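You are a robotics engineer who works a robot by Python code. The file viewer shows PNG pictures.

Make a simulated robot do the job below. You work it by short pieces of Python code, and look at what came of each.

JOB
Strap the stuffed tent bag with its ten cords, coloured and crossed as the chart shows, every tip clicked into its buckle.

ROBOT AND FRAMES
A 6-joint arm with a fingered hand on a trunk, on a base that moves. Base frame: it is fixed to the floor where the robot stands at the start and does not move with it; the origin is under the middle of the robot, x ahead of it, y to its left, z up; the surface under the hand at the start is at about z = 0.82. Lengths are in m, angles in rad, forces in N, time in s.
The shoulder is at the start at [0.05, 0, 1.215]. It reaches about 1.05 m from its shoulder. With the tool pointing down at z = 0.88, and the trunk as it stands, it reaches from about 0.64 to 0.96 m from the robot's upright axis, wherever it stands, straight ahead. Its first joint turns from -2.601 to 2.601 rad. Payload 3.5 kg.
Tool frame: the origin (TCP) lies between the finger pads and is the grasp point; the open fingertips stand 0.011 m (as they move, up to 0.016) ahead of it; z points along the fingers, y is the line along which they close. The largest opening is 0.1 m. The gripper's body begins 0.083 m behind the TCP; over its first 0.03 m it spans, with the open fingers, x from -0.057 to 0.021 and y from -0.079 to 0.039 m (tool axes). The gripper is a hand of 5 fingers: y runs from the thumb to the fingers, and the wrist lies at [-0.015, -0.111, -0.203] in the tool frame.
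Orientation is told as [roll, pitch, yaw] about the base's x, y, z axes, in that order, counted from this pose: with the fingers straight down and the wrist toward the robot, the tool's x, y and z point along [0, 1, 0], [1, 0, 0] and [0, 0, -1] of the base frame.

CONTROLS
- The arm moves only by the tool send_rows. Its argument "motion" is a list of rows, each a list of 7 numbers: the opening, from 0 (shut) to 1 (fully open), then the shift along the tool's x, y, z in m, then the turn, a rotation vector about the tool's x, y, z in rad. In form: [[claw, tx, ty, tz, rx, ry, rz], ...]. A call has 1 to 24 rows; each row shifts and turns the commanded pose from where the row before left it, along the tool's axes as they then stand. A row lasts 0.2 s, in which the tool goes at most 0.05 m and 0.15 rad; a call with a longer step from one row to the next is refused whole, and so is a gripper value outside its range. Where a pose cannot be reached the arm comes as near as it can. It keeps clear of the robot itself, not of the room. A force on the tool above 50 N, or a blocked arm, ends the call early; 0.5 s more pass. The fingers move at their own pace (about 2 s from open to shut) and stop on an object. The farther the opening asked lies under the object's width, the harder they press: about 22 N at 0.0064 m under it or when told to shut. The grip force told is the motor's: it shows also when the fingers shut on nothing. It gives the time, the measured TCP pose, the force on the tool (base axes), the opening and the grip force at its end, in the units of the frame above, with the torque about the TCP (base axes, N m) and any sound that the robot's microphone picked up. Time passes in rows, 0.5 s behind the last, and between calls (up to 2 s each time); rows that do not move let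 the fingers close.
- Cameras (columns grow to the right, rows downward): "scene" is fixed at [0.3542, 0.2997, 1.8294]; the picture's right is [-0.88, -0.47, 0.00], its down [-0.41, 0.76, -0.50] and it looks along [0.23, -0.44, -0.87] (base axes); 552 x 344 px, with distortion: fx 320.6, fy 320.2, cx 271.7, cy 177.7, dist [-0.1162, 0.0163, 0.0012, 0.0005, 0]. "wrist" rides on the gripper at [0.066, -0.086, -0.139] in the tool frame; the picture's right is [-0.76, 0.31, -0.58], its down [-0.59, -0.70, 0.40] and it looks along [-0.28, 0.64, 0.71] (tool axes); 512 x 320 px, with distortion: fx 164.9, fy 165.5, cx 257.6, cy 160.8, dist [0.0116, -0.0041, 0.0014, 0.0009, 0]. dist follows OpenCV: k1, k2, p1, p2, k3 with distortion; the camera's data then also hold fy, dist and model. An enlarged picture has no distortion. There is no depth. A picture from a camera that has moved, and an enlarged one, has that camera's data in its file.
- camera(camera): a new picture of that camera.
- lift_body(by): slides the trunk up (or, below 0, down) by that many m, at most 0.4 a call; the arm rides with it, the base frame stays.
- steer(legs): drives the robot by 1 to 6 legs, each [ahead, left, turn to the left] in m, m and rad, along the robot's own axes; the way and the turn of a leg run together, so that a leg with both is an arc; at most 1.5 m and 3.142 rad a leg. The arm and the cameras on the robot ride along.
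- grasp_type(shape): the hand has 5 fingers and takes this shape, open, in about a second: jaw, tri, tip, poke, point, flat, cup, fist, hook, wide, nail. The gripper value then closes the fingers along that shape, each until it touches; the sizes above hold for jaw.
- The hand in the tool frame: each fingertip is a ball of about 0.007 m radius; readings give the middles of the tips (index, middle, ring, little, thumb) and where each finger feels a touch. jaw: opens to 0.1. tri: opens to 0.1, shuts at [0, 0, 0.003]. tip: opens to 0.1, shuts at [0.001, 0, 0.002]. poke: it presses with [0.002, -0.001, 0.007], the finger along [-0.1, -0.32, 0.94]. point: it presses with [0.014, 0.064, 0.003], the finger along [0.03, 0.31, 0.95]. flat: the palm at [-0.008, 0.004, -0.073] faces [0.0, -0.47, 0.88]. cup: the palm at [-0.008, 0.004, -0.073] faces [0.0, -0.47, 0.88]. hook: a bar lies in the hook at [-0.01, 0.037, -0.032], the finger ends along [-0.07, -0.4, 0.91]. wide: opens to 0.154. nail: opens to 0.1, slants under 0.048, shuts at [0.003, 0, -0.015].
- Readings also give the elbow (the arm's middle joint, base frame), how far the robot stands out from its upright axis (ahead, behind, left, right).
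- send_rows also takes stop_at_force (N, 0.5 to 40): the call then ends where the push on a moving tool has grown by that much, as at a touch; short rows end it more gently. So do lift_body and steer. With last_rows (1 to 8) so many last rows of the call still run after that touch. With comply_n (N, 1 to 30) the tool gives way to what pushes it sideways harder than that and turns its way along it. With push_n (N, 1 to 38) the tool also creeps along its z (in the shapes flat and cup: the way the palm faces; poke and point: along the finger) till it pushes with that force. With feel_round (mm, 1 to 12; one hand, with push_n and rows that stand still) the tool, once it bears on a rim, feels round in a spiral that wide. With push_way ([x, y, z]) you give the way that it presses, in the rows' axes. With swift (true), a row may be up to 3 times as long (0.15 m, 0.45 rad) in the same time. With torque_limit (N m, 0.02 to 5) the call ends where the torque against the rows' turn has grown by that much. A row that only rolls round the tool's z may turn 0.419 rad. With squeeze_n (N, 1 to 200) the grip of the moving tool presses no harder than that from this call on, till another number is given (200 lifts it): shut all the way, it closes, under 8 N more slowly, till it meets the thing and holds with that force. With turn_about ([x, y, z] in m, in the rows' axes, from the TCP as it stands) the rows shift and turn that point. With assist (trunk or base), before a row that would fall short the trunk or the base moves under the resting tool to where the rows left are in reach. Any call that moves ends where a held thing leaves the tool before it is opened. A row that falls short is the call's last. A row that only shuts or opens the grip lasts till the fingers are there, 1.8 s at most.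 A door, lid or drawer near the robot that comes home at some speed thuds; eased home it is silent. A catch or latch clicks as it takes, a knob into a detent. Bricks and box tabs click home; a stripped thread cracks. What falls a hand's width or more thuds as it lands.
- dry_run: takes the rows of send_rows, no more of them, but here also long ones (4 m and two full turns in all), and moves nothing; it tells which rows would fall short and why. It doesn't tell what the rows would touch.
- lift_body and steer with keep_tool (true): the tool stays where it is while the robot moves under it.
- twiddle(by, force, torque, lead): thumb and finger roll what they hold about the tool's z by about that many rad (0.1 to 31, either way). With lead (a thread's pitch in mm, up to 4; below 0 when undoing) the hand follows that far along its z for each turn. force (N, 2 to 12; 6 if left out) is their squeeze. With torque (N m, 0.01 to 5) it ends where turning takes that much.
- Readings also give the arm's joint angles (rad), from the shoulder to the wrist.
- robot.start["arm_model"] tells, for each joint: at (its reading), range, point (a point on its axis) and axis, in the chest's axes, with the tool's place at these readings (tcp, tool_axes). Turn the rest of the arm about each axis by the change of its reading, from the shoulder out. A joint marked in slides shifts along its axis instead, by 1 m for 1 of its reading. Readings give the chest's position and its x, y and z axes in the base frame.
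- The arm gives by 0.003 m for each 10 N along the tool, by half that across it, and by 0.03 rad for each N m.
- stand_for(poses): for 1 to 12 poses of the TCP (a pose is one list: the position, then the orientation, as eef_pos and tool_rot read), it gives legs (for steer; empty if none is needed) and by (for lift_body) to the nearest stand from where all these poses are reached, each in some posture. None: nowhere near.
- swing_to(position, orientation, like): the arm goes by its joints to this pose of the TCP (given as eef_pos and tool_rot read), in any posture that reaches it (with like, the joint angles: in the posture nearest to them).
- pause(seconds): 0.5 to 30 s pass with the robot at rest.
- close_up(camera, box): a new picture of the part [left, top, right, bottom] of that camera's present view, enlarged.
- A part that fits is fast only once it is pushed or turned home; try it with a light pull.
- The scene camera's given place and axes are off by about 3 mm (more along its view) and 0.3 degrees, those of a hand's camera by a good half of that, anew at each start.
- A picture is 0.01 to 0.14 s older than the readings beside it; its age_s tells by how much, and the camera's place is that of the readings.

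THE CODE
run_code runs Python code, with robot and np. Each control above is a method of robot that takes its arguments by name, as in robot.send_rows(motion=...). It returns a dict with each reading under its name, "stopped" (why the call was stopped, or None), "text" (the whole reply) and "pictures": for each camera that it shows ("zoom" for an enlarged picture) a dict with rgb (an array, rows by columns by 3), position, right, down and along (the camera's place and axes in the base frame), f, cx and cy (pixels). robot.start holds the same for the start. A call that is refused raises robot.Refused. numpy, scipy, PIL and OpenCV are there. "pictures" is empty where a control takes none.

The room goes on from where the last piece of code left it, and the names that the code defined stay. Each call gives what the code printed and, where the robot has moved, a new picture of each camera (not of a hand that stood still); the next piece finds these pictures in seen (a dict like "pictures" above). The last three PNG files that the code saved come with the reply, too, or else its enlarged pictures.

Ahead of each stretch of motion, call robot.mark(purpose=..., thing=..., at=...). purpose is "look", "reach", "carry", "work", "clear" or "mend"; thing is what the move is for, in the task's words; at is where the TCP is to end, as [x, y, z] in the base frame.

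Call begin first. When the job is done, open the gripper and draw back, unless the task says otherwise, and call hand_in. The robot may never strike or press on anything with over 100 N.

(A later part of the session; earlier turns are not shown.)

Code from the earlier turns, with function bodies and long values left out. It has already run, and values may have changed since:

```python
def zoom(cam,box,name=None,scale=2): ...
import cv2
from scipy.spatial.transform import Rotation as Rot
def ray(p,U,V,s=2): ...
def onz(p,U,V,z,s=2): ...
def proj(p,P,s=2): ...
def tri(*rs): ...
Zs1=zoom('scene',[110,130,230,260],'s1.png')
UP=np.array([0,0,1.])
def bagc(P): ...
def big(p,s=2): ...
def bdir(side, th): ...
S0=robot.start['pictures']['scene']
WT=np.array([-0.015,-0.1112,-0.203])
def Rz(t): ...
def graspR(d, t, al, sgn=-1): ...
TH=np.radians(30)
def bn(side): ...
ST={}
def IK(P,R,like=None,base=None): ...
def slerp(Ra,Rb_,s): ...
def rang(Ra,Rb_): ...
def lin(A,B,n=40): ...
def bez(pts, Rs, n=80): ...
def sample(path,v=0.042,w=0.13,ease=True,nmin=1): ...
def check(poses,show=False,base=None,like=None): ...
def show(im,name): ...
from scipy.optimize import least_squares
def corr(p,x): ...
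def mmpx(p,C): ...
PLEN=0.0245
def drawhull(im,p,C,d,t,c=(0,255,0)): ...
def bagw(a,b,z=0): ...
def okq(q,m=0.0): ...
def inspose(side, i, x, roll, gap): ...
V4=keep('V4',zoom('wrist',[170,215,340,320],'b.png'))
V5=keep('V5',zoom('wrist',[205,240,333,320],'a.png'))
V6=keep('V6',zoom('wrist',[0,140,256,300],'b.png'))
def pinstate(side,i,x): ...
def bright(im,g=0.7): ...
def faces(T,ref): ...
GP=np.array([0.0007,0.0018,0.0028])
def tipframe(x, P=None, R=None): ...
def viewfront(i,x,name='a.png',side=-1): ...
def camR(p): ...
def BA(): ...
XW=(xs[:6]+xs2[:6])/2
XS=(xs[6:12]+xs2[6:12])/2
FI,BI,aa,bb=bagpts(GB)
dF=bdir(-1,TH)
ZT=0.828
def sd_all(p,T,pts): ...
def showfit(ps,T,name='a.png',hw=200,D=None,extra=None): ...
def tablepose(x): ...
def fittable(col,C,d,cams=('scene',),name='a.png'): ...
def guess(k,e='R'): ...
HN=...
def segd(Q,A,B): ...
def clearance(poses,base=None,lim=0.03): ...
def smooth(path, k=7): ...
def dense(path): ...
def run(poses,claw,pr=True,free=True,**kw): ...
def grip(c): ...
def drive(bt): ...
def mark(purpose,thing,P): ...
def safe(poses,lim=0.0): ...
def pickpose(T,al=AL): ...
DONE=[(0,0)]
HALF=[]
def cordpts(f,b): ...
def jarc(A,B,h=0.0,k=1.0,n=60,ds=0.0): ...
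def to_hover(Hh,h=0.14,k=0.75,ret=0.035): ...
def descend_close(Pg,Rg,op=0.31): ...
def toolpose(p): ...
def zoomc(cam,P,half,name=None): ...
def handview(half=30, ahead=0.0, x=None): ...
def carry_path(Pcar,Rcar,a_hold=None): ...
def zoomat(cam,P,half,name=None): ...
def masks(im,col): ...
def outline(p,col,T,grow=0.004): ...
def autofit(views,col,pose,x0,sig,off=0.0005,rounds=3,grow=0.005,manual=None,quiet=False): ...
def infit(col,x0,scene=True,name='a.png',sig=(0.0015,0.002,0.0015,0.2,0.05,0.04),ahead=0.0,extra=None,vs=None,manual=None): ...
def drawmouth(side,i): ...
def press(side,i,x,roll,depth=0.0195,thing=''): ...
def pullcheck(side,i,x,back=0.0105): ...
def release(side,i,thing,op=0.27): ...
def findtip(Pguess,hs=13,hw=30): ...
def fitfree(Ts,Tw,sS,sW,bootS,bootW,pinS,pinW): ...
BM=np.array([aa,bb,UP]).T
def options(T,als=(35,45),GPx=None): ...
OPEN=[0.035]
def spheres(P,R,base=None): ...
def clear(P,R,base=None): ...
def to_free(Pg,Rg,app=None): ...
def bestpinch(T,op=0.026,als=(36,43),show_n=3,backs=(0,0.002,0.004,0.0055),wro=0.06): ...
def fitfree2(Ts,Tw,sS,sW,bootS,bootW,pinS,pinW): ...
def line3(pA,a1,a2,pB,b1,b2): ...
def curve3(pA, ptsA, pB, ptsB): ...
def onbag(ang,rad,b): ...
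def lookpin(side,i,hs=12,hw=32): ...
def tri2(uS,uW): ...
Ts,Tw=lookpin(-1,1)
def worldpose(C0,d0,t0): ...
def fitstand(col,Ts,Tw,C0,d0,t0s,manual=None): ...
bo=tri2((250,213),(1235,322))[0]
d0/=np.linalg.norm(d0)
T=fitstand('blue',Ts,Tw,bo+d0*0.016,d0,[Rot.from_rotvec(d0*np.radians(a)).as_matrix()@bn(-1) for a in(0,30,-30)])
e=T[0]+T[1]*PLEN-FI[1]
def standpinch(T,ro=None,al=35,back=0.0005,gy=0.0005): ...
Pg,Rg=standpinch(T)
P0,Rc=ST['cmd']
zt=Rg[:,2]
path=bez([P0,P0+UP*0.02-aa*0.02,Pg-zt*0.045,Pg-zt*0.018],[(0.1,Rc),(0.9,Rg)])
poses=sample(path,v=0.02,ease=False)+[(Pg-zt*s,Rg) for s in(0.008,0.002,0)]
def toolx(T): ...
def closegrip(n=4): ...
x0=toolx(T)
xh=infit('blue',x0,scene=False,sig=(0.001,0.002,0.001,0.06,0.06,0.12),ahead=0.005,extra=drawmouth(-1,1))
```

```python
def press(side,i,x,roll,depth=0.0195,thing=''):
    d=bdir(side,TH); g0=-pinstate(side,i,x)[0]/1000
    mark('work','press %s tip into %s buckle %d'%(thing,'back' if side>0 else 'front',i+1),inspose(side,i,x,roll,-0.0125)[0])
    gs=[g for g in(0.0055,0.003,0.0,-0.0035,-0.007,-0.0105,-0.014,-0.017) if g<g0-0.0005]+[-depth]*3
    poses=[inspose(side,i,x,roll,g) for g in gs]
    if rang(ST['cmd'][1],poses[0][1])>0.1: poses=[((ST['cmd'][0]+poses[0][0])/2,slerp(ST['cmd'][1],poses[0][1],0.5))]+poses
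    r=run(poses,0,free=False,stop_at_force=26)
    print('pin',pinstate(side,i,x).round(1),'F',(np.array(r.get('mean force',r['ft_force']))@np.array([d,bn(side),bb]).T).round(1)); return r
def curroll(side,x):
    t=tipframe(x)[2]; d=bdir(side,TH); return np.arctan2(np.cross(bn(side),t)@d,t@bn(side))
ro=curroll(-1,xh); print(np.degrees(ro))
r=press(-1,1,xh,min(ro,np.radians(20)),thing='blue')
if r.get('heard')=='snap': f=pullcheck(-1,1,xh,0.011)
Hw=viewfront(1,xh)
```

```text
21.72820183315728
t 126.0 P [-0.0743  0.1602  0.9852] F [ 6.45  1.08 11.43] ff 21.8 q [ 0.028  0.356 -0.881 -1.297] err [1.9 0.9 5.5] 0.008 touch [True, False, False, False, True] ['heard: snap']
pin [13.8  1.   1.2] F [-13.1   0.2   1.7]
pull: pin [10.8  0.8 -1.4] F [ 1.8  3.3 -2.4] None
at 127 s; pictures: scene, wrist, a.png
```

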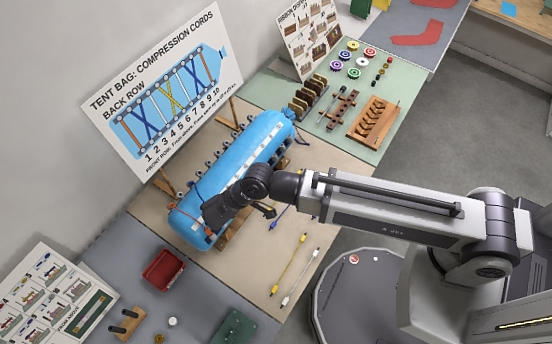

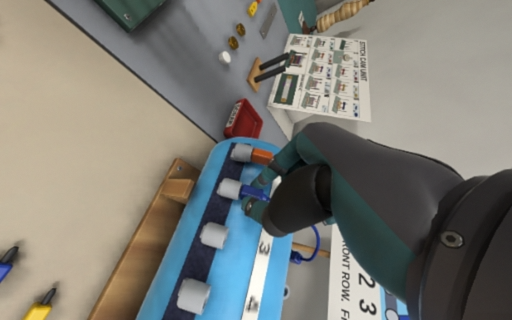

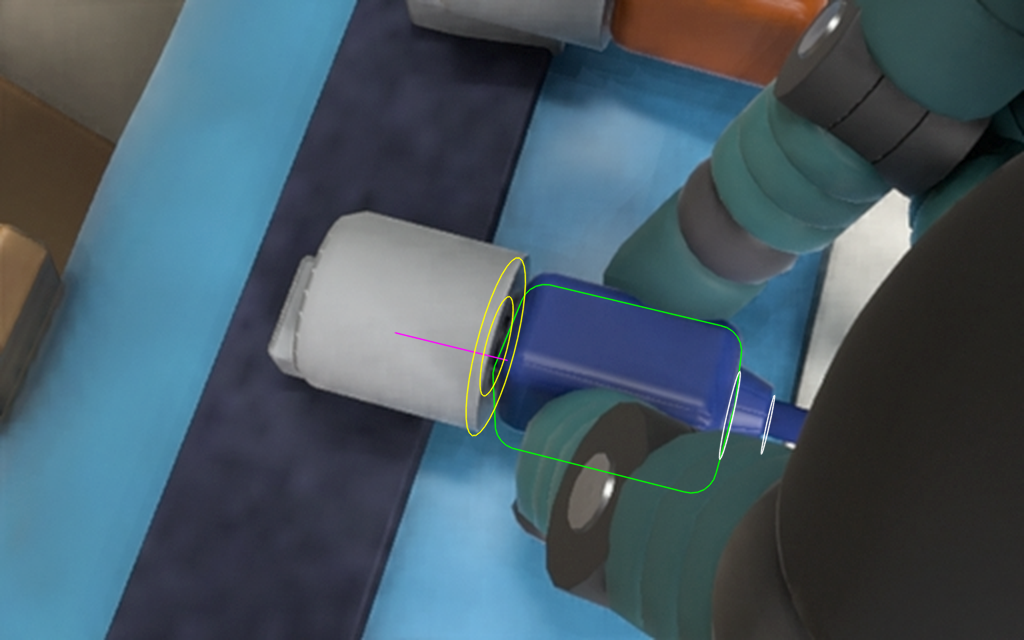

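```python
r=release(-1,1,'blue'); HALF.clear(); DONE.append((1,2))
V5c=corr(V5,XW); hb=onz(V5c,385,335,ZT); hc=onz(V5c,385,580,0.8235); print(bagc(hb),bagc(hc),'leg',bagc(onz(V5c,590,540,0.8315)),bagc(onz(V5c,533,465,0.8315)))
CH=hb+bb*0.016; OPEN[0]=0.026
def tableR(d,al,yaw=0,phi=0,sgn=+1):
    d2=Rz(yaw)@d; return graspR(d2,Rot.from_rotvec(d2*phi).as_matrix()@UP,al,sgn)
for lam in(25,35,45,55):
    for yaw in(-12,0,12):
        for phi in(0,4):
            R=tableR(bb,-np.radians(lam),np.radians(yaw),np.radians(phi)); P=np.r_[CH[:2],0.8305]-R@GP
            for b_ in(0.2,):
                bt=np.r_[bagw(-0.68,b_)[:2],0]; q=IK(P,R,base=bt)
                print(lam,yaw,phi,bagc(P+R@WT).round(3),q[3:].round(2),okq(q),{k:(round(v*1000),n) for k,(v,n) in clear(P,R,bt).items() if v<0.02 and k!='table'})
```

```text
t 129.0 P [-0.0726  0.1579  0.9876] F [-0.46 -0.13 -0.67] ff 0.0 q [ 0.033  0.351 -0.901 -1.297] err [-2.  -1.1 -1.6] 0.005 touch [] []
[0.1222 0.1678 0.828 ] [0.1221 0.1312 0.8235] leg [0.1612 0.1349 0.8315] [0.1507 0.1463 0.8315]
25 -12 0 [0.027 0.278 1.024] [ 0.21 -0.73 -0.87  0.54] True {'bag': (-30, 'flange'), 'buckle': (-13, 'palm3'), 'blocks': (-9, 'flange'), 'cords': (10, 'flange')}
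25 -12 4 [0.04  0.276 1.031] [ 0.22 -0.66 -0.92  0.46] True {'bag': (-21, 'flange'), 'buckle': (-15, 'flange'), 'blocks': (-12, 'flange'), 'cords': (7, 'fore')}
25 0 0 [0.009 0.257 1.024] [ 0.19 -0.63 -0.71  0.29] True {'bag': (-41, 'flange'), 'buckle': (-16, 'flange'), 'blocks': (-15, 'flange'), 'cords': (-5, 'wrist')}
25 0 4 [0.023 0.257 1.031] [ 0.2  -0.57 -0.78  0.22] True {'bag': (-31, 'flange'), 'buckle': (-22, 'flange'), 'blocks': (-21, 'flange'), 'cords': (-5, 'fore')}
25 12 0 [-0.003  0.231  1.024] [ 0.18 -0.43 -0.59 -0.04] True {'bag': (-47, 'flange'), 'buckle': (-19, 'palm3'), 'blocks': (-17, 'flange'), 'cords': (-30, 'wrist')}
25 12 4 [0.01  0.234 1.031] [ 0.19 -0.4  -0.67 -0.09] True {'bag': (-38, 'flange'), 'buckle': (-26, 'flange'), 'blocks': (-25, 'flange'), 'cords': (-26, 'wrist')}
35 -12 0 [0.034 0.31  1.008] [ 0.23 -0.9  -0.96  0.58] True {'bag': (-18, 'flange'), 'buckle': (0, 'palm3'), 'blocks': (15, 'flange')}
35 -12 4 [0.046 0.308 1.016] [ 0.23 -0.83 -1.    0.5 ] True {'bag': (-12, 'flange'), 'buckle': (1, 'palm3'), 'blocks': (12, 'flange')}
35 0 0 [0.009 0.289 1.008] [ 0.2  -0.86 -0.78  0.4 ] True {'bag': (-36, 'flange'), 'buckle': (-7, 'palm3'), 'blocks': (7, 'flange')}
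35 0 4 [0.022 0.289 1.016] [ 0.21 -0.79 -0.83  0.31] True {'bag': (-29, 'flange'), 'buckle': (-5, 'palm3'), 'blocks': (3, 'flange')}
35 12 0 [-0.01   0.263  1.008] [ 0.18 -0.75 -0.6   0.16] True {'bag': (-53, 'flange'), 'buckle': (-12, 'palm3'), 'blocks': (2, 'flange'), 'cords': (3, 'wrist')}
35 12 4 [0.002 0.266 1.016] [ 0.19 -0.68 -0.67  0.07] True {'bag': (-45, 'flange'), 'buckle': (-11, 'palm3'), 'blocks': (-4, 'flange'), 'cords': (4, 'wrist')}
45 -12 0 [0.04  0.339 0.987] [ 0.24 -1.05 -1.06  0.6 ] True {'bag': (-4, 'flange'), 'buckle': (17, 'palm3'), 'tray': (5, 'cam')}
45 -12 4 [0.051 0.336 0.995] [ 0.25 -0.99 -1.08  0.51] True {'bag': (-1, 'tbase'), 'buckle': (18, 'palm3'), 'tray': (12, 'cam')}
45 0 0 [0.009 0.318 0.987] [ 0.21 -1.06 -0.86  0.48] True {'bag': (-22, 'flange'), 'buckle': (10, 'palm3'), 'tray': (5, 'cam')}
45 0 4 [0.02  0.318 0.995] [ 0.22 -0.99 -0.89  0.38] True {'bag': (-18, 'flange'), 'buckle': (11, 'palm3'), 'tray': (12, 'cam')}
45 12 0 [-0.016  0.292  0.987] [ 0.18 -1.03 -0.65  0.33] True {'bag': (-40, 'flange'), 'buckle': (5, 'palm3'), 'tray': (5, 'cam')}
45 12 4 [-0.005  0.294  0.995] [ 0.19 -0.95 -0.7   0.22] True {'bag': (-37, 'flange'), 'buckle': (4, 'palm3'), 'tray': (12, 'cam')}
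55 -12 0 [0.045 0.363 0.961] [ 0.26 -1.19 -1.15  0.59] True {'bag': (8, 'palm3'), 'tray': (-22, 'cam')}
55 -12 4 [0.054 0.361 0.969] [ 0.27 -1.13 -1.17  0.51] True {'bag': (8, 'tmid'), 'tray': (-16, 'cam')}
55 0 0 [0.009 0.343 0.961] [ 0.22 -1.24 -0.94  0.53] True {'bag': (-9, 'tbase'), 'tray': (-22, 'cam')}
55 0 4 [0.019 0.343 0.969] [ 0.23 -1.17 -0.97  0.43] True {'bag': (-8, 'tbase'), 'tray': (-16, 'cam')}
55 12 0 [-0.022  0.316  0.961] [ 0.19 -1.28 -0.72  0.46] True {'bag': (-27, 'tbase'), 'tray': (-22, 'cam')}
55 12 4 [-0.012  0.318  0.969] [ 0.2  -1.2  -0.75  0.34] True {'bag': (-26, 'tbase'), 'tray': (-16, 'cam')}
at 129 s; pictures: scene, wrist
```

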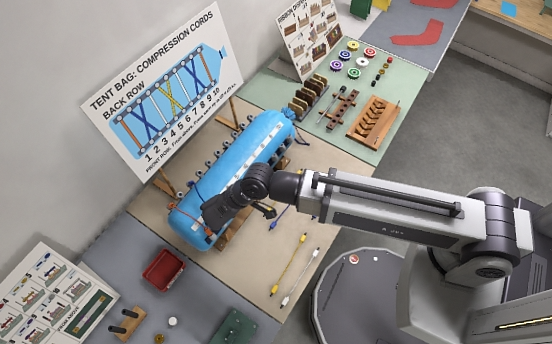

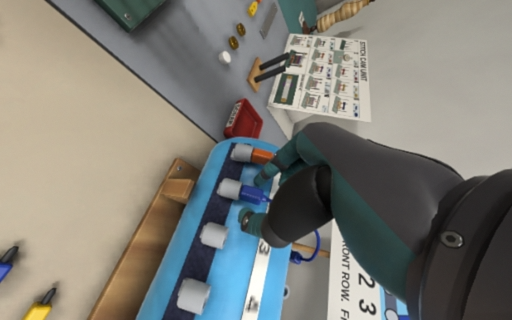

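```python
Zn=corr(zoom('scene',[95,235,270,344],'a.png'),XS); Wn=corr(zoom('wrist',[90,0,330,150],'b.png'),XW)
```

```text
at 129 s; pictures: a.png, b.png
```

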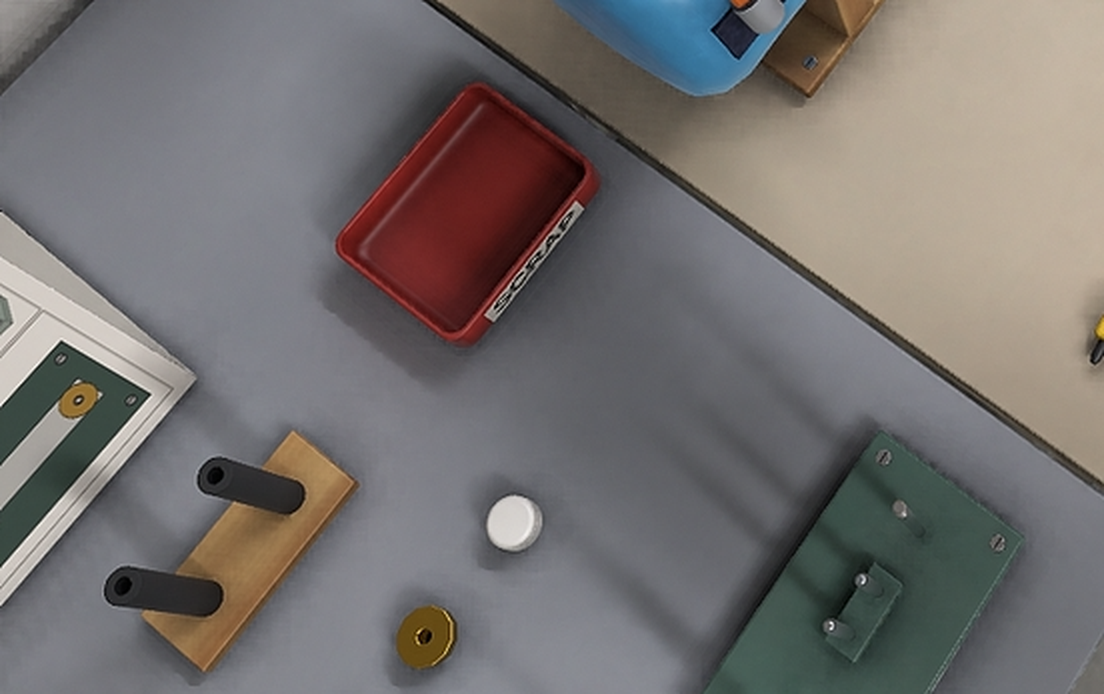

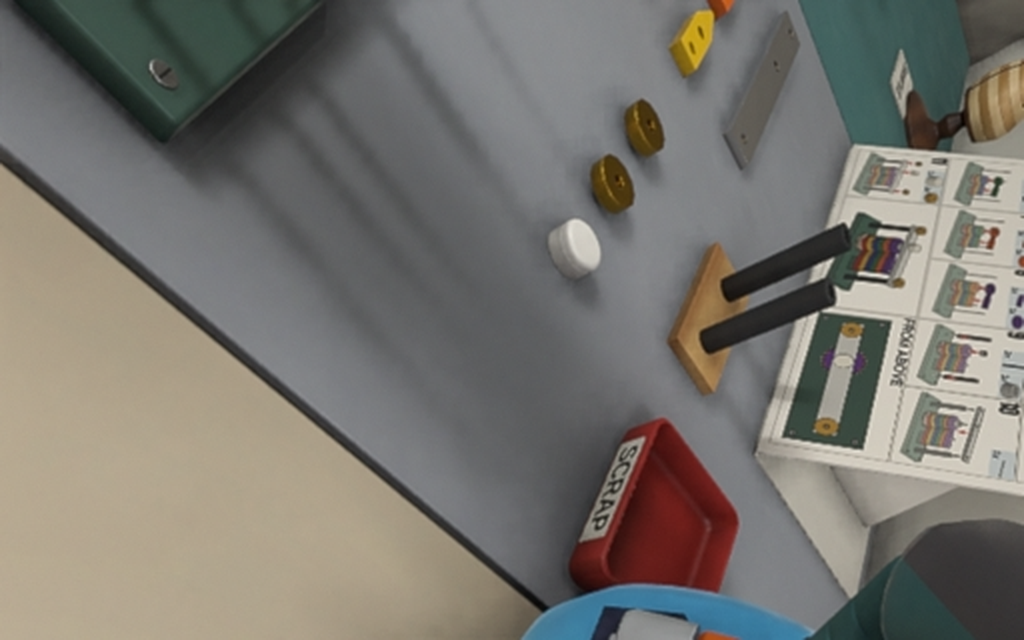

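```python
print('tray corners',[bagc(tri(ray(Zn,*a),ray(Wn,*b_))[0]) for a,b_ in[((450,337),(661,422)),((338,246),(737,521))]],[bagc(onz(Zn,u,v,0.853)) for u,v in[(477,85),(592,168)]])
print('peg',bagc(tri(ray(Zn,213,476),ray(Wn,831,292))[0]))
print('rod foot',bagc(onz(Zn,918,527,0.832)),[bagc(onz(Zn,901,510,z)) for z in(0.88,0.9,0.92,0.95)],'plate',bagc(onz(Zn,880,430,0.832)),bagc(onz(Zn,1025,538,0.832)))
print('chart2',bagc(onz(Zn,197,378,0.8215)))
rf=onz(Zn,918,527,0.832); o,d=ray(Zn,901,510); t_=((rf-o)[:2]@d[:2])/(d[:2]@d[:2]); print('rod top z',(o+t_*d)[2])
# bag end: tangent rays
tg=[(corr(V4,XW),u,v) for u,v in[(250,65),(330,47),(420,42),(500,53),(560,75)]]+[(corr(V6,XW),u,v) for u,v in[(540,140),(620,103),(700,97),(800,108),(900,150)]]+[(corr(Zs1,XS),u,v) for u,v in[(548,480),(570,530),(630,585),(690,622),(735,635)]]
def bagsd(Q,L,r): rr=np.hypot(Q[:,0],Q[:,2]-0.918); return np.hypot(np.maximum(rr-(0.08-r),0),np.maximum(Q[:,1]-(L-r),0))+np.minimum(np.maximum(rr-(0.08-r),Q[:,1]-(L-r)),0)-r
def resb(x):
    out=[]
    for p,u,v in tg:
        o,d=ray(p,u,v); out.append(bagsd(bagc(o+np.outer(np.arange(0.05,1.2,0.001),d)),*x).min())
    return np.array(out)
s=least_squares(resb,[0.26,0.035],diff_step=1e-3); print(s.x,(s.fun*1000).round(1))
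```

```text
tray corners [array([-0.0202,  0.4106,  0.8443]), array([0.0613, 0.4092, 0.8464])] [array([0.0567, 0.306 , 0.853 ]), array([-0.0256,  0.3053,  0.853 ])]
peg [-0.0007  0.512   0.9201]
rod foot [-0.2708  0.3483  0.832 ] [array([-0.2658,  0.3479,  0.88  ]), array([-0.2685,  0.3484,  0.9   ]), array([-0.2712,  0.3488,  0.92  ]), array([-0.2753,  0.3495,  0.95  ])] plate [-0.2281  0.323   0.832 ] [-0.3177  0.323   0.832 ]
chart2 [0.0841 0.4993 0.8215]
rod top z 0.9167546561649219
[0.2548 0.0328] [ 2.   0.2 -0.5 -0.9 -0.9 -0.   1.2  0.  -0.1 -0.4 -0.4  0.2  0.9 -0.9 -0.2]
at 129 s; pictures: none, as the robot has not moved
```

```python
_clear1=clear
def clear(P,R,base=None):
    D=_clear1(P,R,base); S,rad=spheres(P,R,base); Q=bagc(S)
    def put(k,v): v=v-rad; D[k]=(float(v.min()),HN[int(v.argmin())])
    def box(lo,hi): return np.linalg.norm(np.maximum(np.maximum(np.array(lo)-Q,Q-np.array(hi)),0),axis=1)
    Qm=Q.copy(); Qm[:,1]=np.abs(Q[:,1]); put('bag',bagsd(Qm,0.256,0.032))
    put('tray',box((-0.027,0.303,0.8),(0.064,0.413,0.85))); put('rods',np.minimum(box((-0.28,0.34,0.8),(-0.26,0.6,0.935)),box((-0.32,0.32,0.8),(-0.225,0.6,0.835))))
    put('pegs',np.minimum(box((-0.02,0.48,0.8),(0.02,0.6,0.925)),box((0.08,0.495,0.8),(0.25,0.85,1.1))))
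    put('board',box((-0.091,-0.215,0.8),(0.091,0.215,0.835))); put('feet',np.minimum(box((0.15,0.123,0.8),(0.275,0.147,0.833)),box((0.15,-0.237,0.8),(0.275,-0.213,0.833))))
    return D
res=[]
for lam in(38,42,46,50):
    for yaw in(-12,-18,-24,-30):
        for b_ in(0.08,0.14):
            R=tableR(bb,-np.radians(lam),np.radians(yaw),np.radians(2)); P=np.r_[CH[:2]+bb[:2]*0.001,0.8305]-R@GP; bt=np.r_[bagw(-0.68,b_)[:2],0]; q=IK(P,R,base=bt)
            cl={k:v for k,v in clear(P,R,bt).items() if k not in('table','board')}; m=min(v[0] for v in cl.values())
            res.append((m,lam,yaw,b_,q[3:].round(2),okq(q),{k:(round(v*1000),n) for k,(v,n) in cl.items() if v<0.03}))
for x in sorted(res,key=lambda x:-x[0])[:10]: print(x[1:])
```

```text
(50, -30, 0.14, array([ 0.32, -1.02, -1.46,  0.72]), np.True_, {'bag': (23, 'tmid'), 'feet': (24, 'itip')})
(46, -30, 0.14, array([ 0.31, -0.98, -1.42,  0.74]), np.True_, {'bag': (20, 'tmid'), 'feet': (24, 'itip')})
(50, -30, 0.08, array([ 0.34, -1.  , -1.52,  0.75]), False, {'bag': (20, 'b2'), 'feet': (24, 'itip')})
(42, -30, 0.14, array([ 0.3 , -0.94, -1.37,  0.77]), np.True_, {'bag': (18, 'tmid'), 'buckle': (24, 'palm3'), 'feet': (24, 'itip')})
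(50, -24, 0.08, array([ 0.32, -1.02, -1.43,  0.71]), np.True_, {'bag': (17, 'tmid'), 'tray': (25, 'cam'), 'feet': (25, 'itip')})
(50, -24, 0.14, array([ 0.31, -1.04, -1.37,  0.68]), np.True_, {'bag': (17, 'tmid'), 'tray': (25, 'cam'), 'feet': (25, 'itip')})
(46, -30, 0.08, array([ 0.33, -0.96, -1.48,  0.78]), np.True_, {'bag': (17, 'b2'), 'feet': (24, 'itip')})
(42, -30, 0.08, array([ 0.32, -0.92, -1.44,  0.81]), np.True_, {'bag': (15, 'b2'), 'buckle': (24, 'palm3'), 'cords': (30, 'b3'), 'feet': (24, 'itip')})
(46, -24, 0.08, array([ 0.31, -0.98, -1.39,  0.73]), np.True_, {'bag': (15, 'tmid'), 'buckle': (27, 'palm3'), 'feet': (25, 'itip')})
(46, -24, 0.14, array([ 0.3 , -1.  , -1.33,  0.69]), np.True_, {'bag': (15, 'tmid'), 'buckle': (27, 'palm3'), 'feet': (25, 'itip')})
at 129 s; pictures: none, as the robot has not moved
```

```python
Rx_=tableR(bb,-np.radians(46),np.radians(-22),np.radians(2)); Px_=np.r_[CH[:2],0.8305]-Rx_@GP
bt=np.r_[bagw(-0.675,0.13)[:2],0]; sh=np.r_[bt[:2]-ST['base'][:2],0]
Hh=bagw(-0.01,0.345,1.075); P0,Rc=ST['cmd']; A=(P0-Rc[:,2]*0.04,Rc)
poses=sample(smooth(dense(lin((P0,Rc),A,8)+jarc(A,(Hh-sh,Rx_),0.03)[1:]),4),v=0.035,w=0.14); OPEN[0]=0.027
ok=safe(poses,0.0); print(np.array([bagc(p[0]) for p in poses])[::2])
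clearance([(Hh-sh+sh*s,Rx_) for s in np.linspace(0,1,8)],base=bt)
pre=Px_+bb*0.04+aa*0.008+UP*0.028
p2=sample(bez([Hh,bagw(0.10,0.36,1.02),bagw(0.145,0.29,0.90),pre],[(0,Rx_)]),v=0.03); check(p2,base=bt,like=IK(Hh,Rx_,base=bt)); clearance(p2,base=bt)
```

```text
n 16 bad [] min [ 1.546  0.024 -0.954 -1.725 -1.276] max [ 1.62   0.203  0.34  -0.926  0.579] maxstep 0.16
clear {'bag': (22, 'itip', 0), 'buckle': (22, 'itip', 0), 'blocks': (3, 'itip', 4), 'cords': (-3, 'itip', 5)}
[[-0.0782  0.1618  1.004 ]
 [-0.0841  0.16    1.0168]
 [-0.078   0.1505  1.0166]
 [-0.0704  0.1419  1.0228]
 [-0.0618  0.136   1.0326]
 [-0.0528  0.1336  1.0448]
 [-0.0435  0.135   1.0589]
 [-0.0357  0.1391  1.0724]]
clear {}
n 12 bad [] min [ 1.314  0.214 -0.984 -1.712  0.583] max [ 1.583  0.308 -0.952 -1.373  0.676] maxstep 0.04
clear {'table': (30, 'itip', 11), 'bag': (27, 'tIP', 11), 'pegs': (-25, 'wrist', 6), 'board': (28, 'ttip', 11)}
at 129 s; pictures: scene, wrist
```

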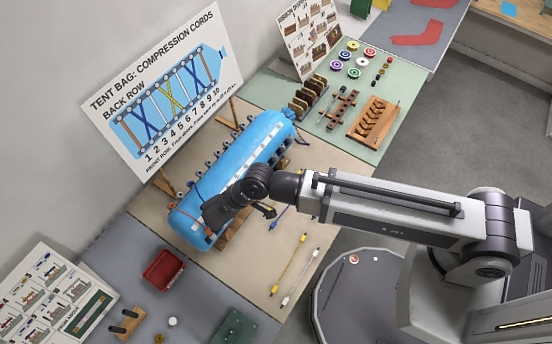

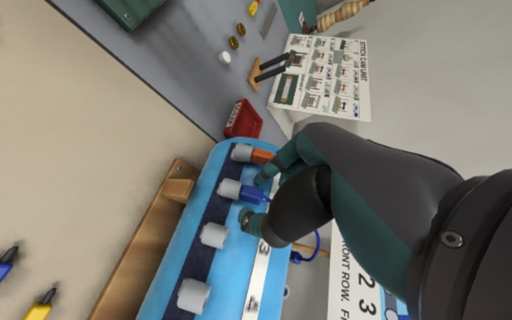

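```python
S0c=corr(S0,XS); o,d=ray(S0c,41,241,1); top=bagc(o+d*((0.4993-bagc(o)[1])/(d@bb))); print(top)
_clear2=clear
def clear(P,R,base=None):
    D=_clear2(P,R,base); S,rad=spheres(P,R,base); Q=bagc(S)
    v=np.linalg.norm(np.maximum(np.maximum(np.array((-0.02,0.48,0.8))-Q,Q-np.array((0.02,0.6,0.925))),0),axis=1)
    Q2=Q.copy(); Q2[:,1]=np.minimum(Q[:,1],0.4993)
    v=np.minimum.reduce([v,segd(Q2,(0.084,0.4993,0.82),top),segd(Q2,(0.3,0.4993,0.82),top),segd(Q2,(0.15,0.4993,0.82),top)])-rad; D['pegs']=(float(v.min()),HN[int(v.argmin())]); return D
Hh=bagw(-0.01,0.30,1.08)
poses=sample(smooth(dense(lin((P0,Rc),A,8)+jarc(A,(Hh-sh,Rx_),0.10,0.8)[1:]),4),v=0.035,w=0.14)
ok=safe(poses,0.0); clearance(poses[2:]); clearance([(Hh-sh+sh*s,Rx_) for s in np.linspace(0,1,8)],base=bt)
p2=sample(bez([Hh,bagw(0.11,0.30,1.06),bagw(0.14,0.275,0.92),pre],[(0,Rx_)]),v=0.03); check(p2,base=bt,like=IK(Hh,Rx_,base=bt)); clearance(p2,base=bt)
```

```text
[0.2443 0.4993 1.0728]
n 16 bad [] min [ 1.545  0.024 -0.958 -1.683 -1.277] max [ 1.693  0.179  0.341 -0.926  0.539] maxstep 0.17
clear {'bag': (21, 'itip', 0), 'buckle': (22, 'itip', 0), 'blocks': (6, 'itip', 0), 'cords': (12, 'itip', 0)}
clear {}
clear {}
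n 12 bad [] min [ 1.314  0.191 -0.984 -1.671  0.537] max [ 1.597  0.301 -0.957 -1.373  0.676] maxstep 0.03
clear {'table': (30, 'itip', 11), 'bag': (27, 'tIP', 11), 'board': (28, 'ttip', 11)}
at 129 s; pictures: scene, wrist
```

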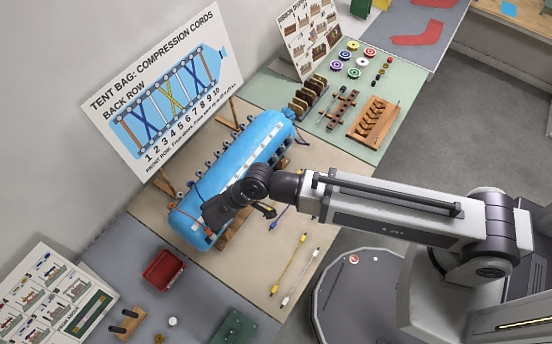

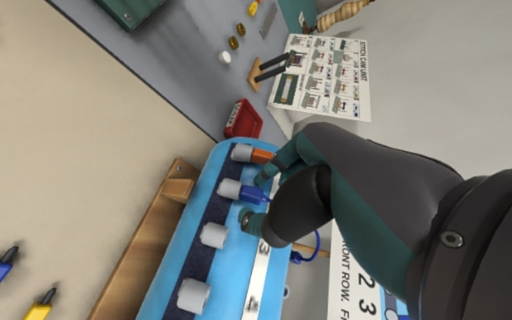

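```python
mark('reach','blue cord lying behind the bag',Px_)
r=run(poses,0.27)
if not ST['short']:
    drive(bt); P0,Rc=ST['cmd']
    p2=sample(bez([P0,bagw(0.11,0.30,1.06),bagw(0.14,0.275,0.92),pre],[(0,Rc),(0.5,Rx_)]),v=0.03)
    if safe(p2,0.01):
        r=run(p2,0.30)
        Hw=zoomc('wrist',CH,30); showfit([Hw],(CH,bb,UP),hw=300)
        Zp=zoomc('scene',bagw(0.03,0.2,0.97),34,'b.png')
```

```text
t 132.7 P [-0.0338  0.0961  1.0812] F [ 0.4 -0.1 -1. ] ff 0.0 q [ 0.182 -0.953 -1.682  0.538] err [0.7 0.9 1.2] 0.004 touch [] []
t 134.7 base [-0.6751  0.1313] P [-0.0091  0.3021  1.0797] stop None []
n 12 bad [] min [ 1.313  0.191 -0.985 -1.668  0.537] max [ 1.596  0.301 -0.957 -1.371  0.675] maxstep 0.03
clear {'table': (30, 'itip', 11), 'bag': (27, 'tIP', 11), 'board': (28, 'ttip', 11)}
t 137.5 P [0.1293 0.2245 0.8608] F [-1.2  0.   0.3] ff 0.0 q [ 0.3   -0.981 -1.37   0.674] err [ 0.  -1.4 -0.2] 0.003 touch [] []
at 138 s; pictures: scene, wrist, a.png, b.png
```

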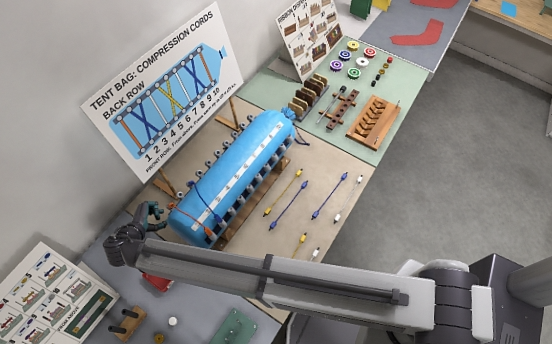

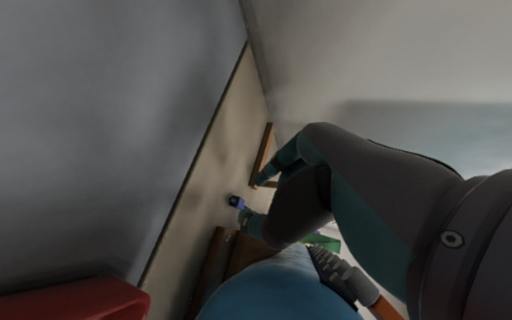

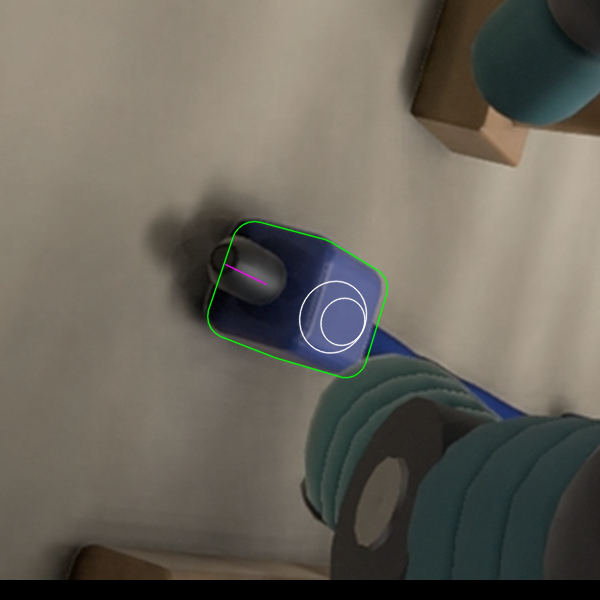

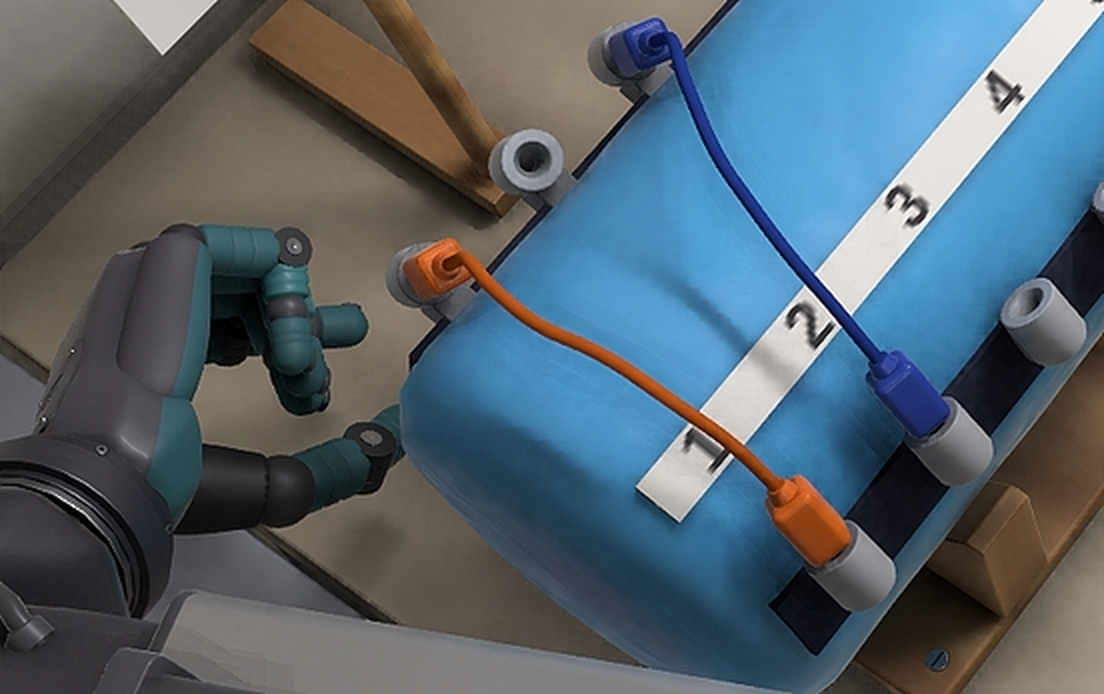

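```python
P0,Rc=ST['cmd']; Px_=np.r_[CH[:2]+aa[:2]*0.0005,0.8305]-Rx_@np.array([0.0007,0.0005,0.0028])
poses=sample(bez([P0,Px_+UP*0.026+bb*0.008,Px_],[(0,Rc),(0.5,Rx_)]),v=0.014)+[(Px_,Rx_)]
r=run(poses+[(Px_,Rx_)]*4,[0.30]*len(poses)+[0]*4,free=False); print(r.get('touch'),r['fingertips'][0],r['fingertips'][4])
Hw=handview(); im=bright(big(Hw),0.6); drawhull(im,Hw,CH,bb,UP); show(im[100:540,250:780],'a.png')
```

```text
t 142.1 P [0.1241 0.1861 0.8345] F [ 0.04 -0.11  0.28] ff 22.2 q [ 0.29  -0.997 -1.311  0.682] err [1.3 0.6 1.5] 0.003 touch [True, False, False, False, True] []
[[0.0007, 0.0139, 0.0027], None, None, None, [0.0006, 0.0004, 0.0014]] [0.0007, 0.0166, 0.0032] [0.0014, -0.005, 0.0021]
at 142 s; pictures: scene, wrist, a.png
```

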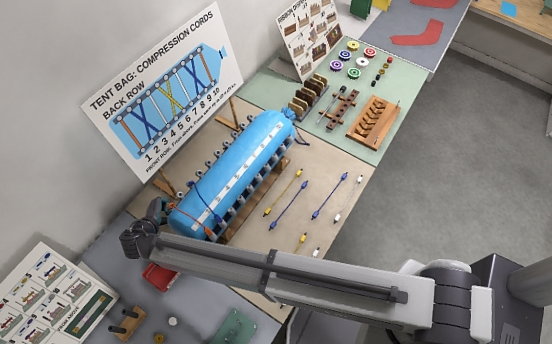

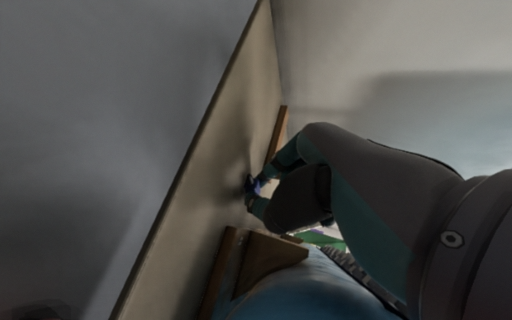

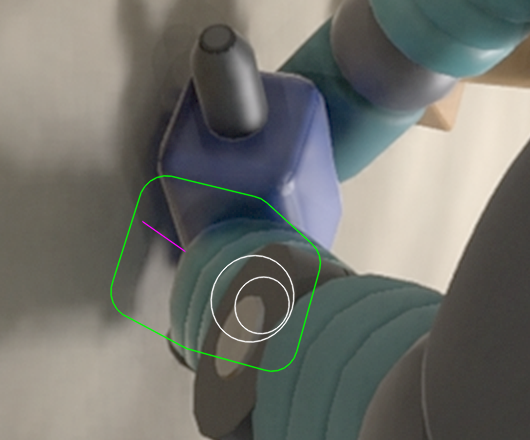

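```python
Play=bagw(-0.148,0.205,0.8335); mark('carry','blue cord from behind the bag to the free table in front',Play)
P0,Rc=ST['cmd']; P1=bagw(0.085,0.345,1.15)
path=bez([P0,P0+UP*0.03+bb*0.03,bagw(0.14,0.29,0.90),bagw(0.125,0.33,1.05),P1],[(0,Rc)]); poses=sample(path,v=0.03); OPEN[0]=0.014
if safe(poses,0.005):
    r=run(poses,0); Zp=zoomc('scene',bagw(0.06,0.26,1.03),36,'a.png'); Wp=corr(zoom('wrist',[128,130,384,290],'b.png'),XW)
```

```text
n 14 bad [] min [ 1.285  0.288 -0.994 -1.725  0.462] max [ 1.689  0.301 -0.957 -1.331  0.682] maxstep 0.04
clear {'table': (12, 'itip', 0), 'bag': (15, 'tmid', 0), 'buckle': (29, 'palm3', 0), 'board': (12, 'ttip', 0)}
t 145.3 P [0.0848 0.3455 1.1498] F [0.  0.3 0. ] ff 21.9 q [ 0.29  -0.963 -1.721  0.459] err [-0.1  0.5 -0.2] 0.005 touch [True, False, False, False, True] []
at 147 s; pictures: scene, wrist, a.png, b.png
```

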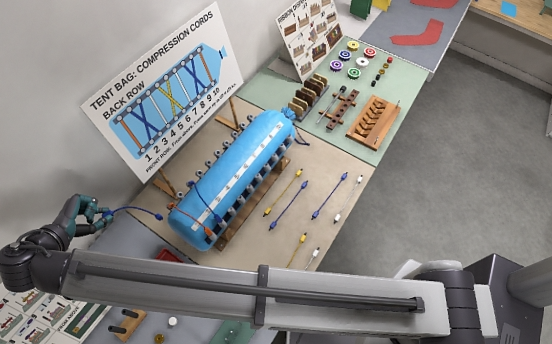

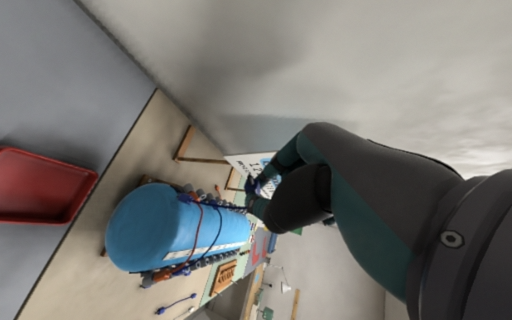

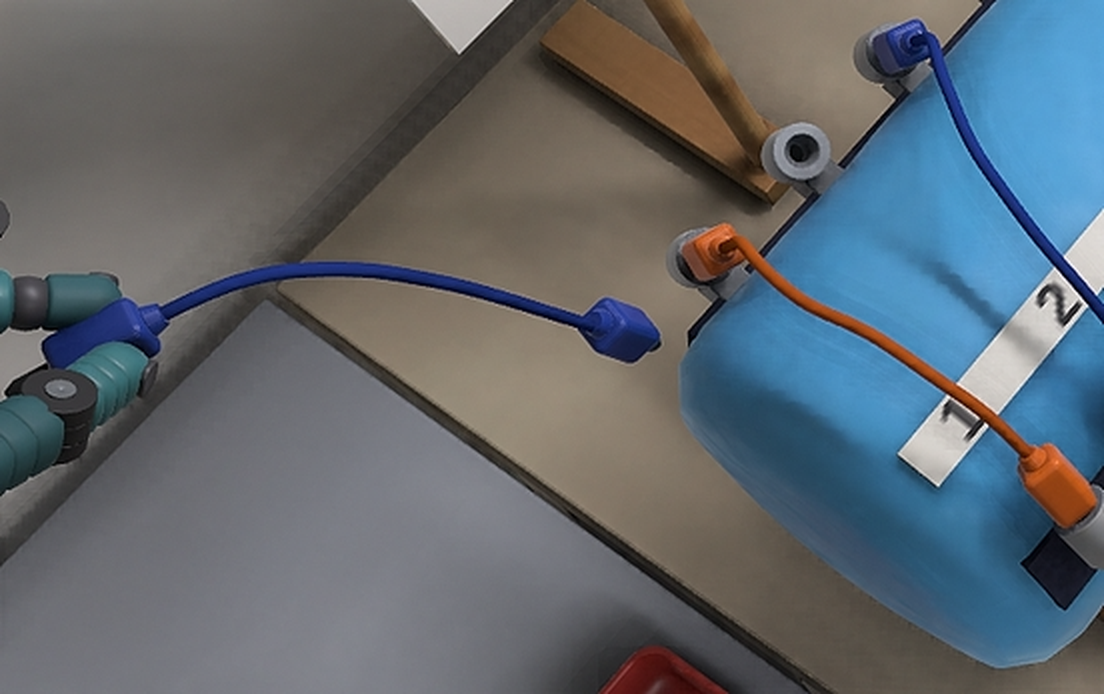

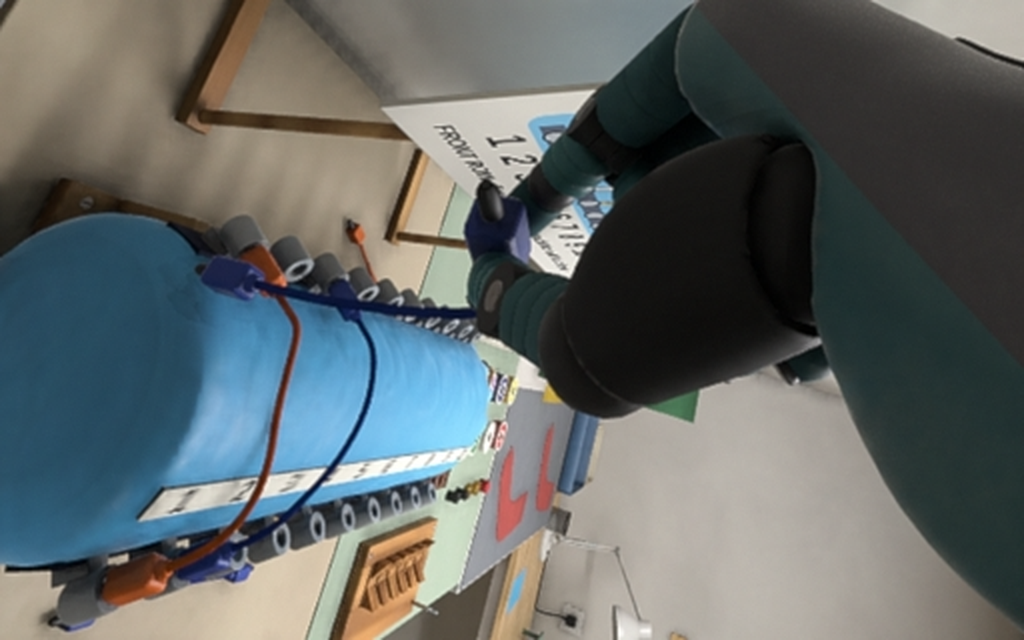

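```python
Pf=tri(ray(Zp,622,330),ray(Wp,232,277)); hang=bagc(Pf[0])-bagc(ST['P']); print(bagc(Pf[0]),Pf[1],hang)
bt=np.r_[bagw(-0.725,0.161-0.19)[:2],0]; sh=np.r_[bt[:2]-ST['base'][:2],0]; print(sh@BM)
P0,Rc=ST['cmd']; Pm=bagw(-0.15,0.35,1.13)
poses=sample(bez([P0,bagw(-0.03,0.36,1.15),Pm],[(0,Rc)]),v=0.035); ok=safe(poses,0.01)
land=np.array([-0.238,0.005]); top_=bagw(land[0]-hang[0],land[1]-hang[1],0.8213+0.024-hang[2]); print(bagc(top_),bagc(Pm+sh))
Rl=Rot.from_rotvec(Rc[:,0]*0).as_matrix()@Rc
p2=sample(bez([Pm+sh,top_+UP*0.06,top_,top_-UP*0.06+(Play-top_)*[0.25,0.25,0]],[(0,Rc)])+bez([top_-UP*0.06+(Play-top_)*[0.25,0.25,0],Play+UP*0.05+(top_-Play)*[0.3,0.3,0],Play+UP*0.02,Play],[(0,Rc)])[1:],v=0.03)
check(p2,base=bt,like=IK(Pm+sh,Rc,base=bt)); clearance(p2,base=bt); print(np.array([bagc(p[0]) for p in p2]))
```

```text
[0.0654 0.247  0.9978] [0.0031, 0.0031] [-0.0195 -0.0982 -0.1521]
[-0.0513 -0.1583  0.    ]
n 9 bad [] min [ 1.691  0.097 -0.969 -1.898  0.467] max [ 1.699  0.275 -0.964 -1.734  0.58 ] maxstep 0.03
clear {}
[-0.2185  0.1032  0.9974] [-0.2013  0.1917  1.13  ]
n 14 bad [] min [ 1.223  0.037 -0.961 -1.88   0.585] max [ 1.679  0.182 -0.907 -1.582  0.938] maxstep 0.06
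clear {'table': (3, 'itip', 13), 'bag': (16, 'iknuck', 11), 'buckle': (18, 'palm1', 11), 'board': (18, 'imid', 13)}
[[-0.2034  0.1808  1.1207]
 [-0.2074  0.16    1.1006]
 [-0.2108  0.1414  1.0784]
 [-0.2133  0.1264  1.0535]
 [-0.2141  0.1168  1.0261]
 [-0.2125  0.114   0.9972]
 [-0.2084  0.1181  0.9687]
 [-0.202   0.1269  0.9417]
 [-0.1908  0.1432  0.9205]
 [-0.1787  0.1606  0.9005]
 [-0.1668  0.1779  0.8803]
 [-0.1554  0.1943  0.859 ]
 [-0.1491  0.2034  0.842 ]
 [-0.148   0.205   0.8335]]
at 147 s; pictures: scene, wrist
```

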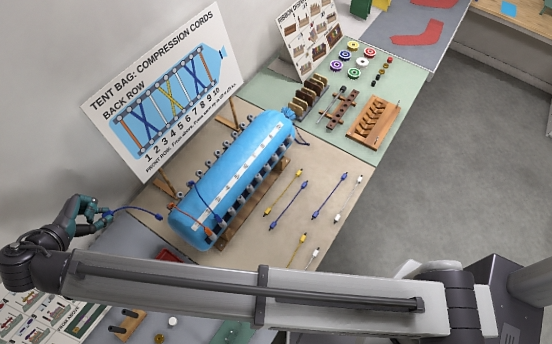

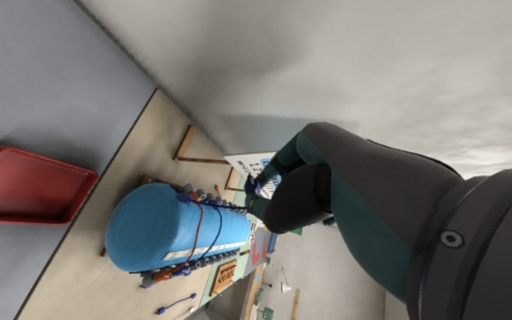

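```python
Pm=bagw(-0.16,0.35,1.13)
poses=sample(bez([P0,bagw(0.04,0.375,1.19),bagw(-0.08,0.385,1.19),Pm],[(0,Rc)]),v=0.035)
if safe(poses,0.01):
    r=run(poses,0)
    if not ST['short']:
        drive(bt); P0,Rc=ST['cmd']; Play=bagw(-0.15,0.205,0.8338); mid=top_-UP*0.06+(Play-top_)*[0.25,0.25,0]
        p2=sample(smooth(dense(bez([P0,top_+UP*0.06,top_,mid],[(0,Rc)])+bez([mid,Play+UP*0.05+(top_-Play)*[0.3,0.3,0],Play+UP*0.02,Play],[(0,Rc)])[1:]),3),v=0.025)
        if safe(p2,0.001):
            r=run(p2,0); Zp=zoomc('scene',bagw(-0.2,0.08,0.83),40,'a.png')
```

```text
n 10 bad [] min [ 1.695  0.09  -0.979 -1.909  0.46 ] max [ 1.743  0.282 -0.963 -1.742  0.586] maxstep 0.04
clear {}
t 149.1 P [-0.1598  0.3504  1.1314] F [ 0.7 -0.2  1.2] ff 22.1 q [ 0.093 -0.962 -1.904  0.583] err [0.3 0.4 1.4] 0.003 touch [True, False, False, False, True] []
t 151.2 base [-0.7252 -0.0293] P [-0.209   0.1895  1.1301] stop None []
n 16 bad [] min [ 1.224  0.037 -0.961 -1.888  0.588] max [ 1.684  0.18  -0.906 -1.583  0.941] maxstep 0.05
clear {'table': (3, 'itip', 15), 'bag': (17, 'iknuck', 13), 'buckle': (21, 'palm1', 13), 'rods': (30, 'wrist', 15), 'board': (20, 'imid', 15)}
t 155.2 P [-0.1483  0.2079  0.8356] F [0.  0.8 2.5] ff 21.4 q [ 0.183 -0.904 -1.588  0.937] err [2.  2.7 1.8] 0.004 touch [True, False, False, False, True] []
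at 155 s; pictures: scene, wrist, a.png
```

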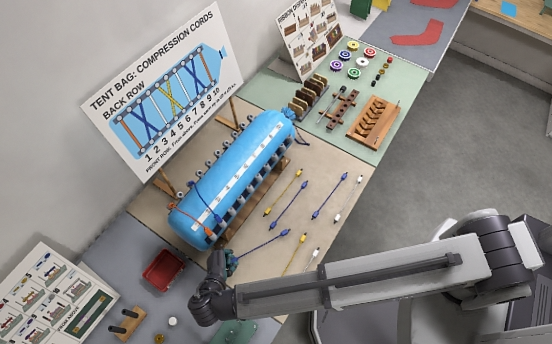

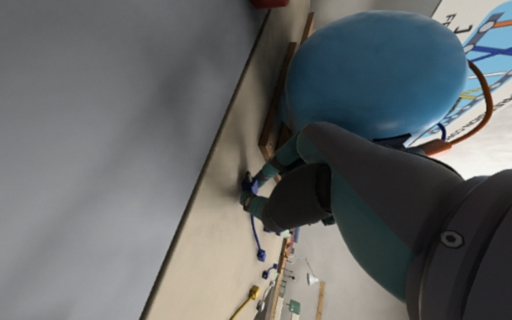

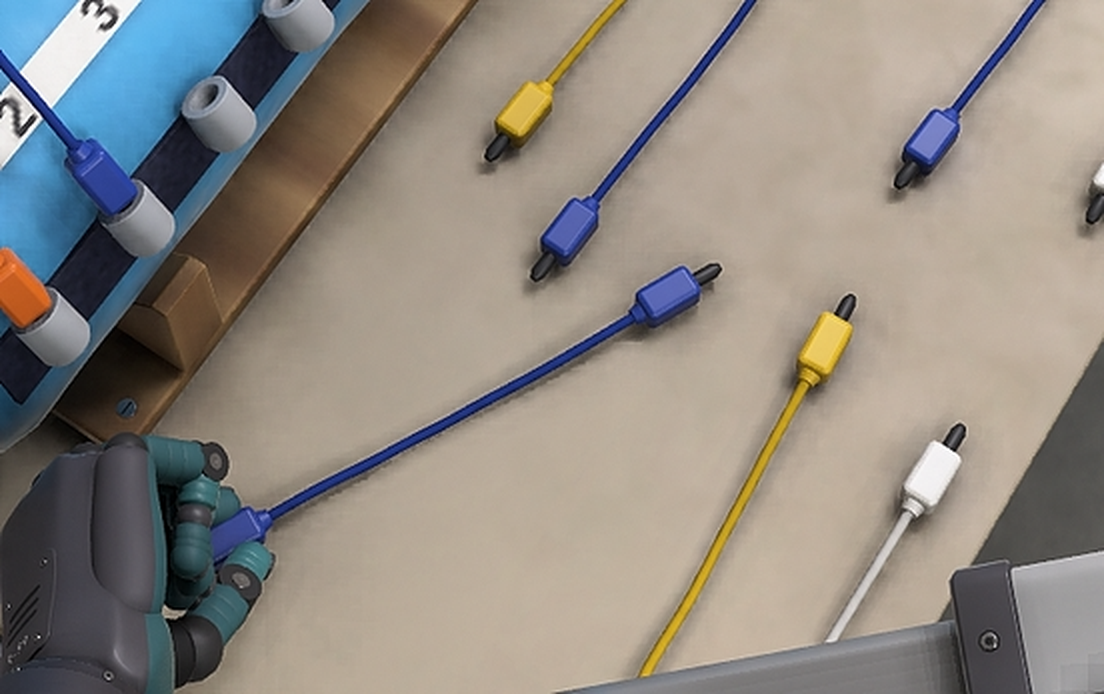

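```python
mark('clear','blue cord laid on the table',ST['P']+UP*0.03)
r=grip(0.31)
def tabletip(col,Cg,pin=None,name='a.png'):
    # block centre by outline, direction from the dark pin's centroid
    p=zoomc('scene',Cg[0],9); x=autofit([p],col,tablepose,[Cg[0][0],Cg[0][1],np.arctan2(Cg[1][1],Cg[1][0])],[0.01,0.01,0.3],off=1e-5,quiet=True); C,d,_=tablepose(x)
    im=big(p); dark=(im.max(2)<85)&(im.max(2).astype(int)-im.min(2)<22); reg=np.zeros(dark.shape,np.uint8)
    cv2.circle(reg,tuple(proj(p,C+d*0.0195).astype(int)),int(0.0055/mmpx(p,C)),1,-1); vv,uu=np.nonzero(dark&(reg>0))
    e=onz(p,uu.mean(),vv.mean(),ZT)-C; d2=e/np.linalg.norm(e); print('dir diff',np.degrees(np.cross(d,d2)[2]).round(1)); d=d*0.3+d2*0.7; d/=np.linalg.norm(d)
    T=(C,d,UP); showfit([p],T,name,D=ST['D']); print(bagc(C),d@BM); return T
c_=onz(Zp,668,296,ZT); e_=onz(Zp,720,268,ZT); TB4=tabletip('blue',(c_,(e_-c_)/np.linalg.norm(e_-c_)))
```

```text
t 156.7 P [-0.1494  0.2042  0.8349] F [0.42 0.28 0.68] ff 0.1 q [ 0.183 -0.902 -1.587  0.937] err [ 0.6 -0.8  1.1] 0.001 touch [] []
dir diff -2.5
[-0.2254  0.0391  0.828 ] [-0.4305 -0.9026  0.    ]
at 157 s; pictures: scene, wrist, a.png
```

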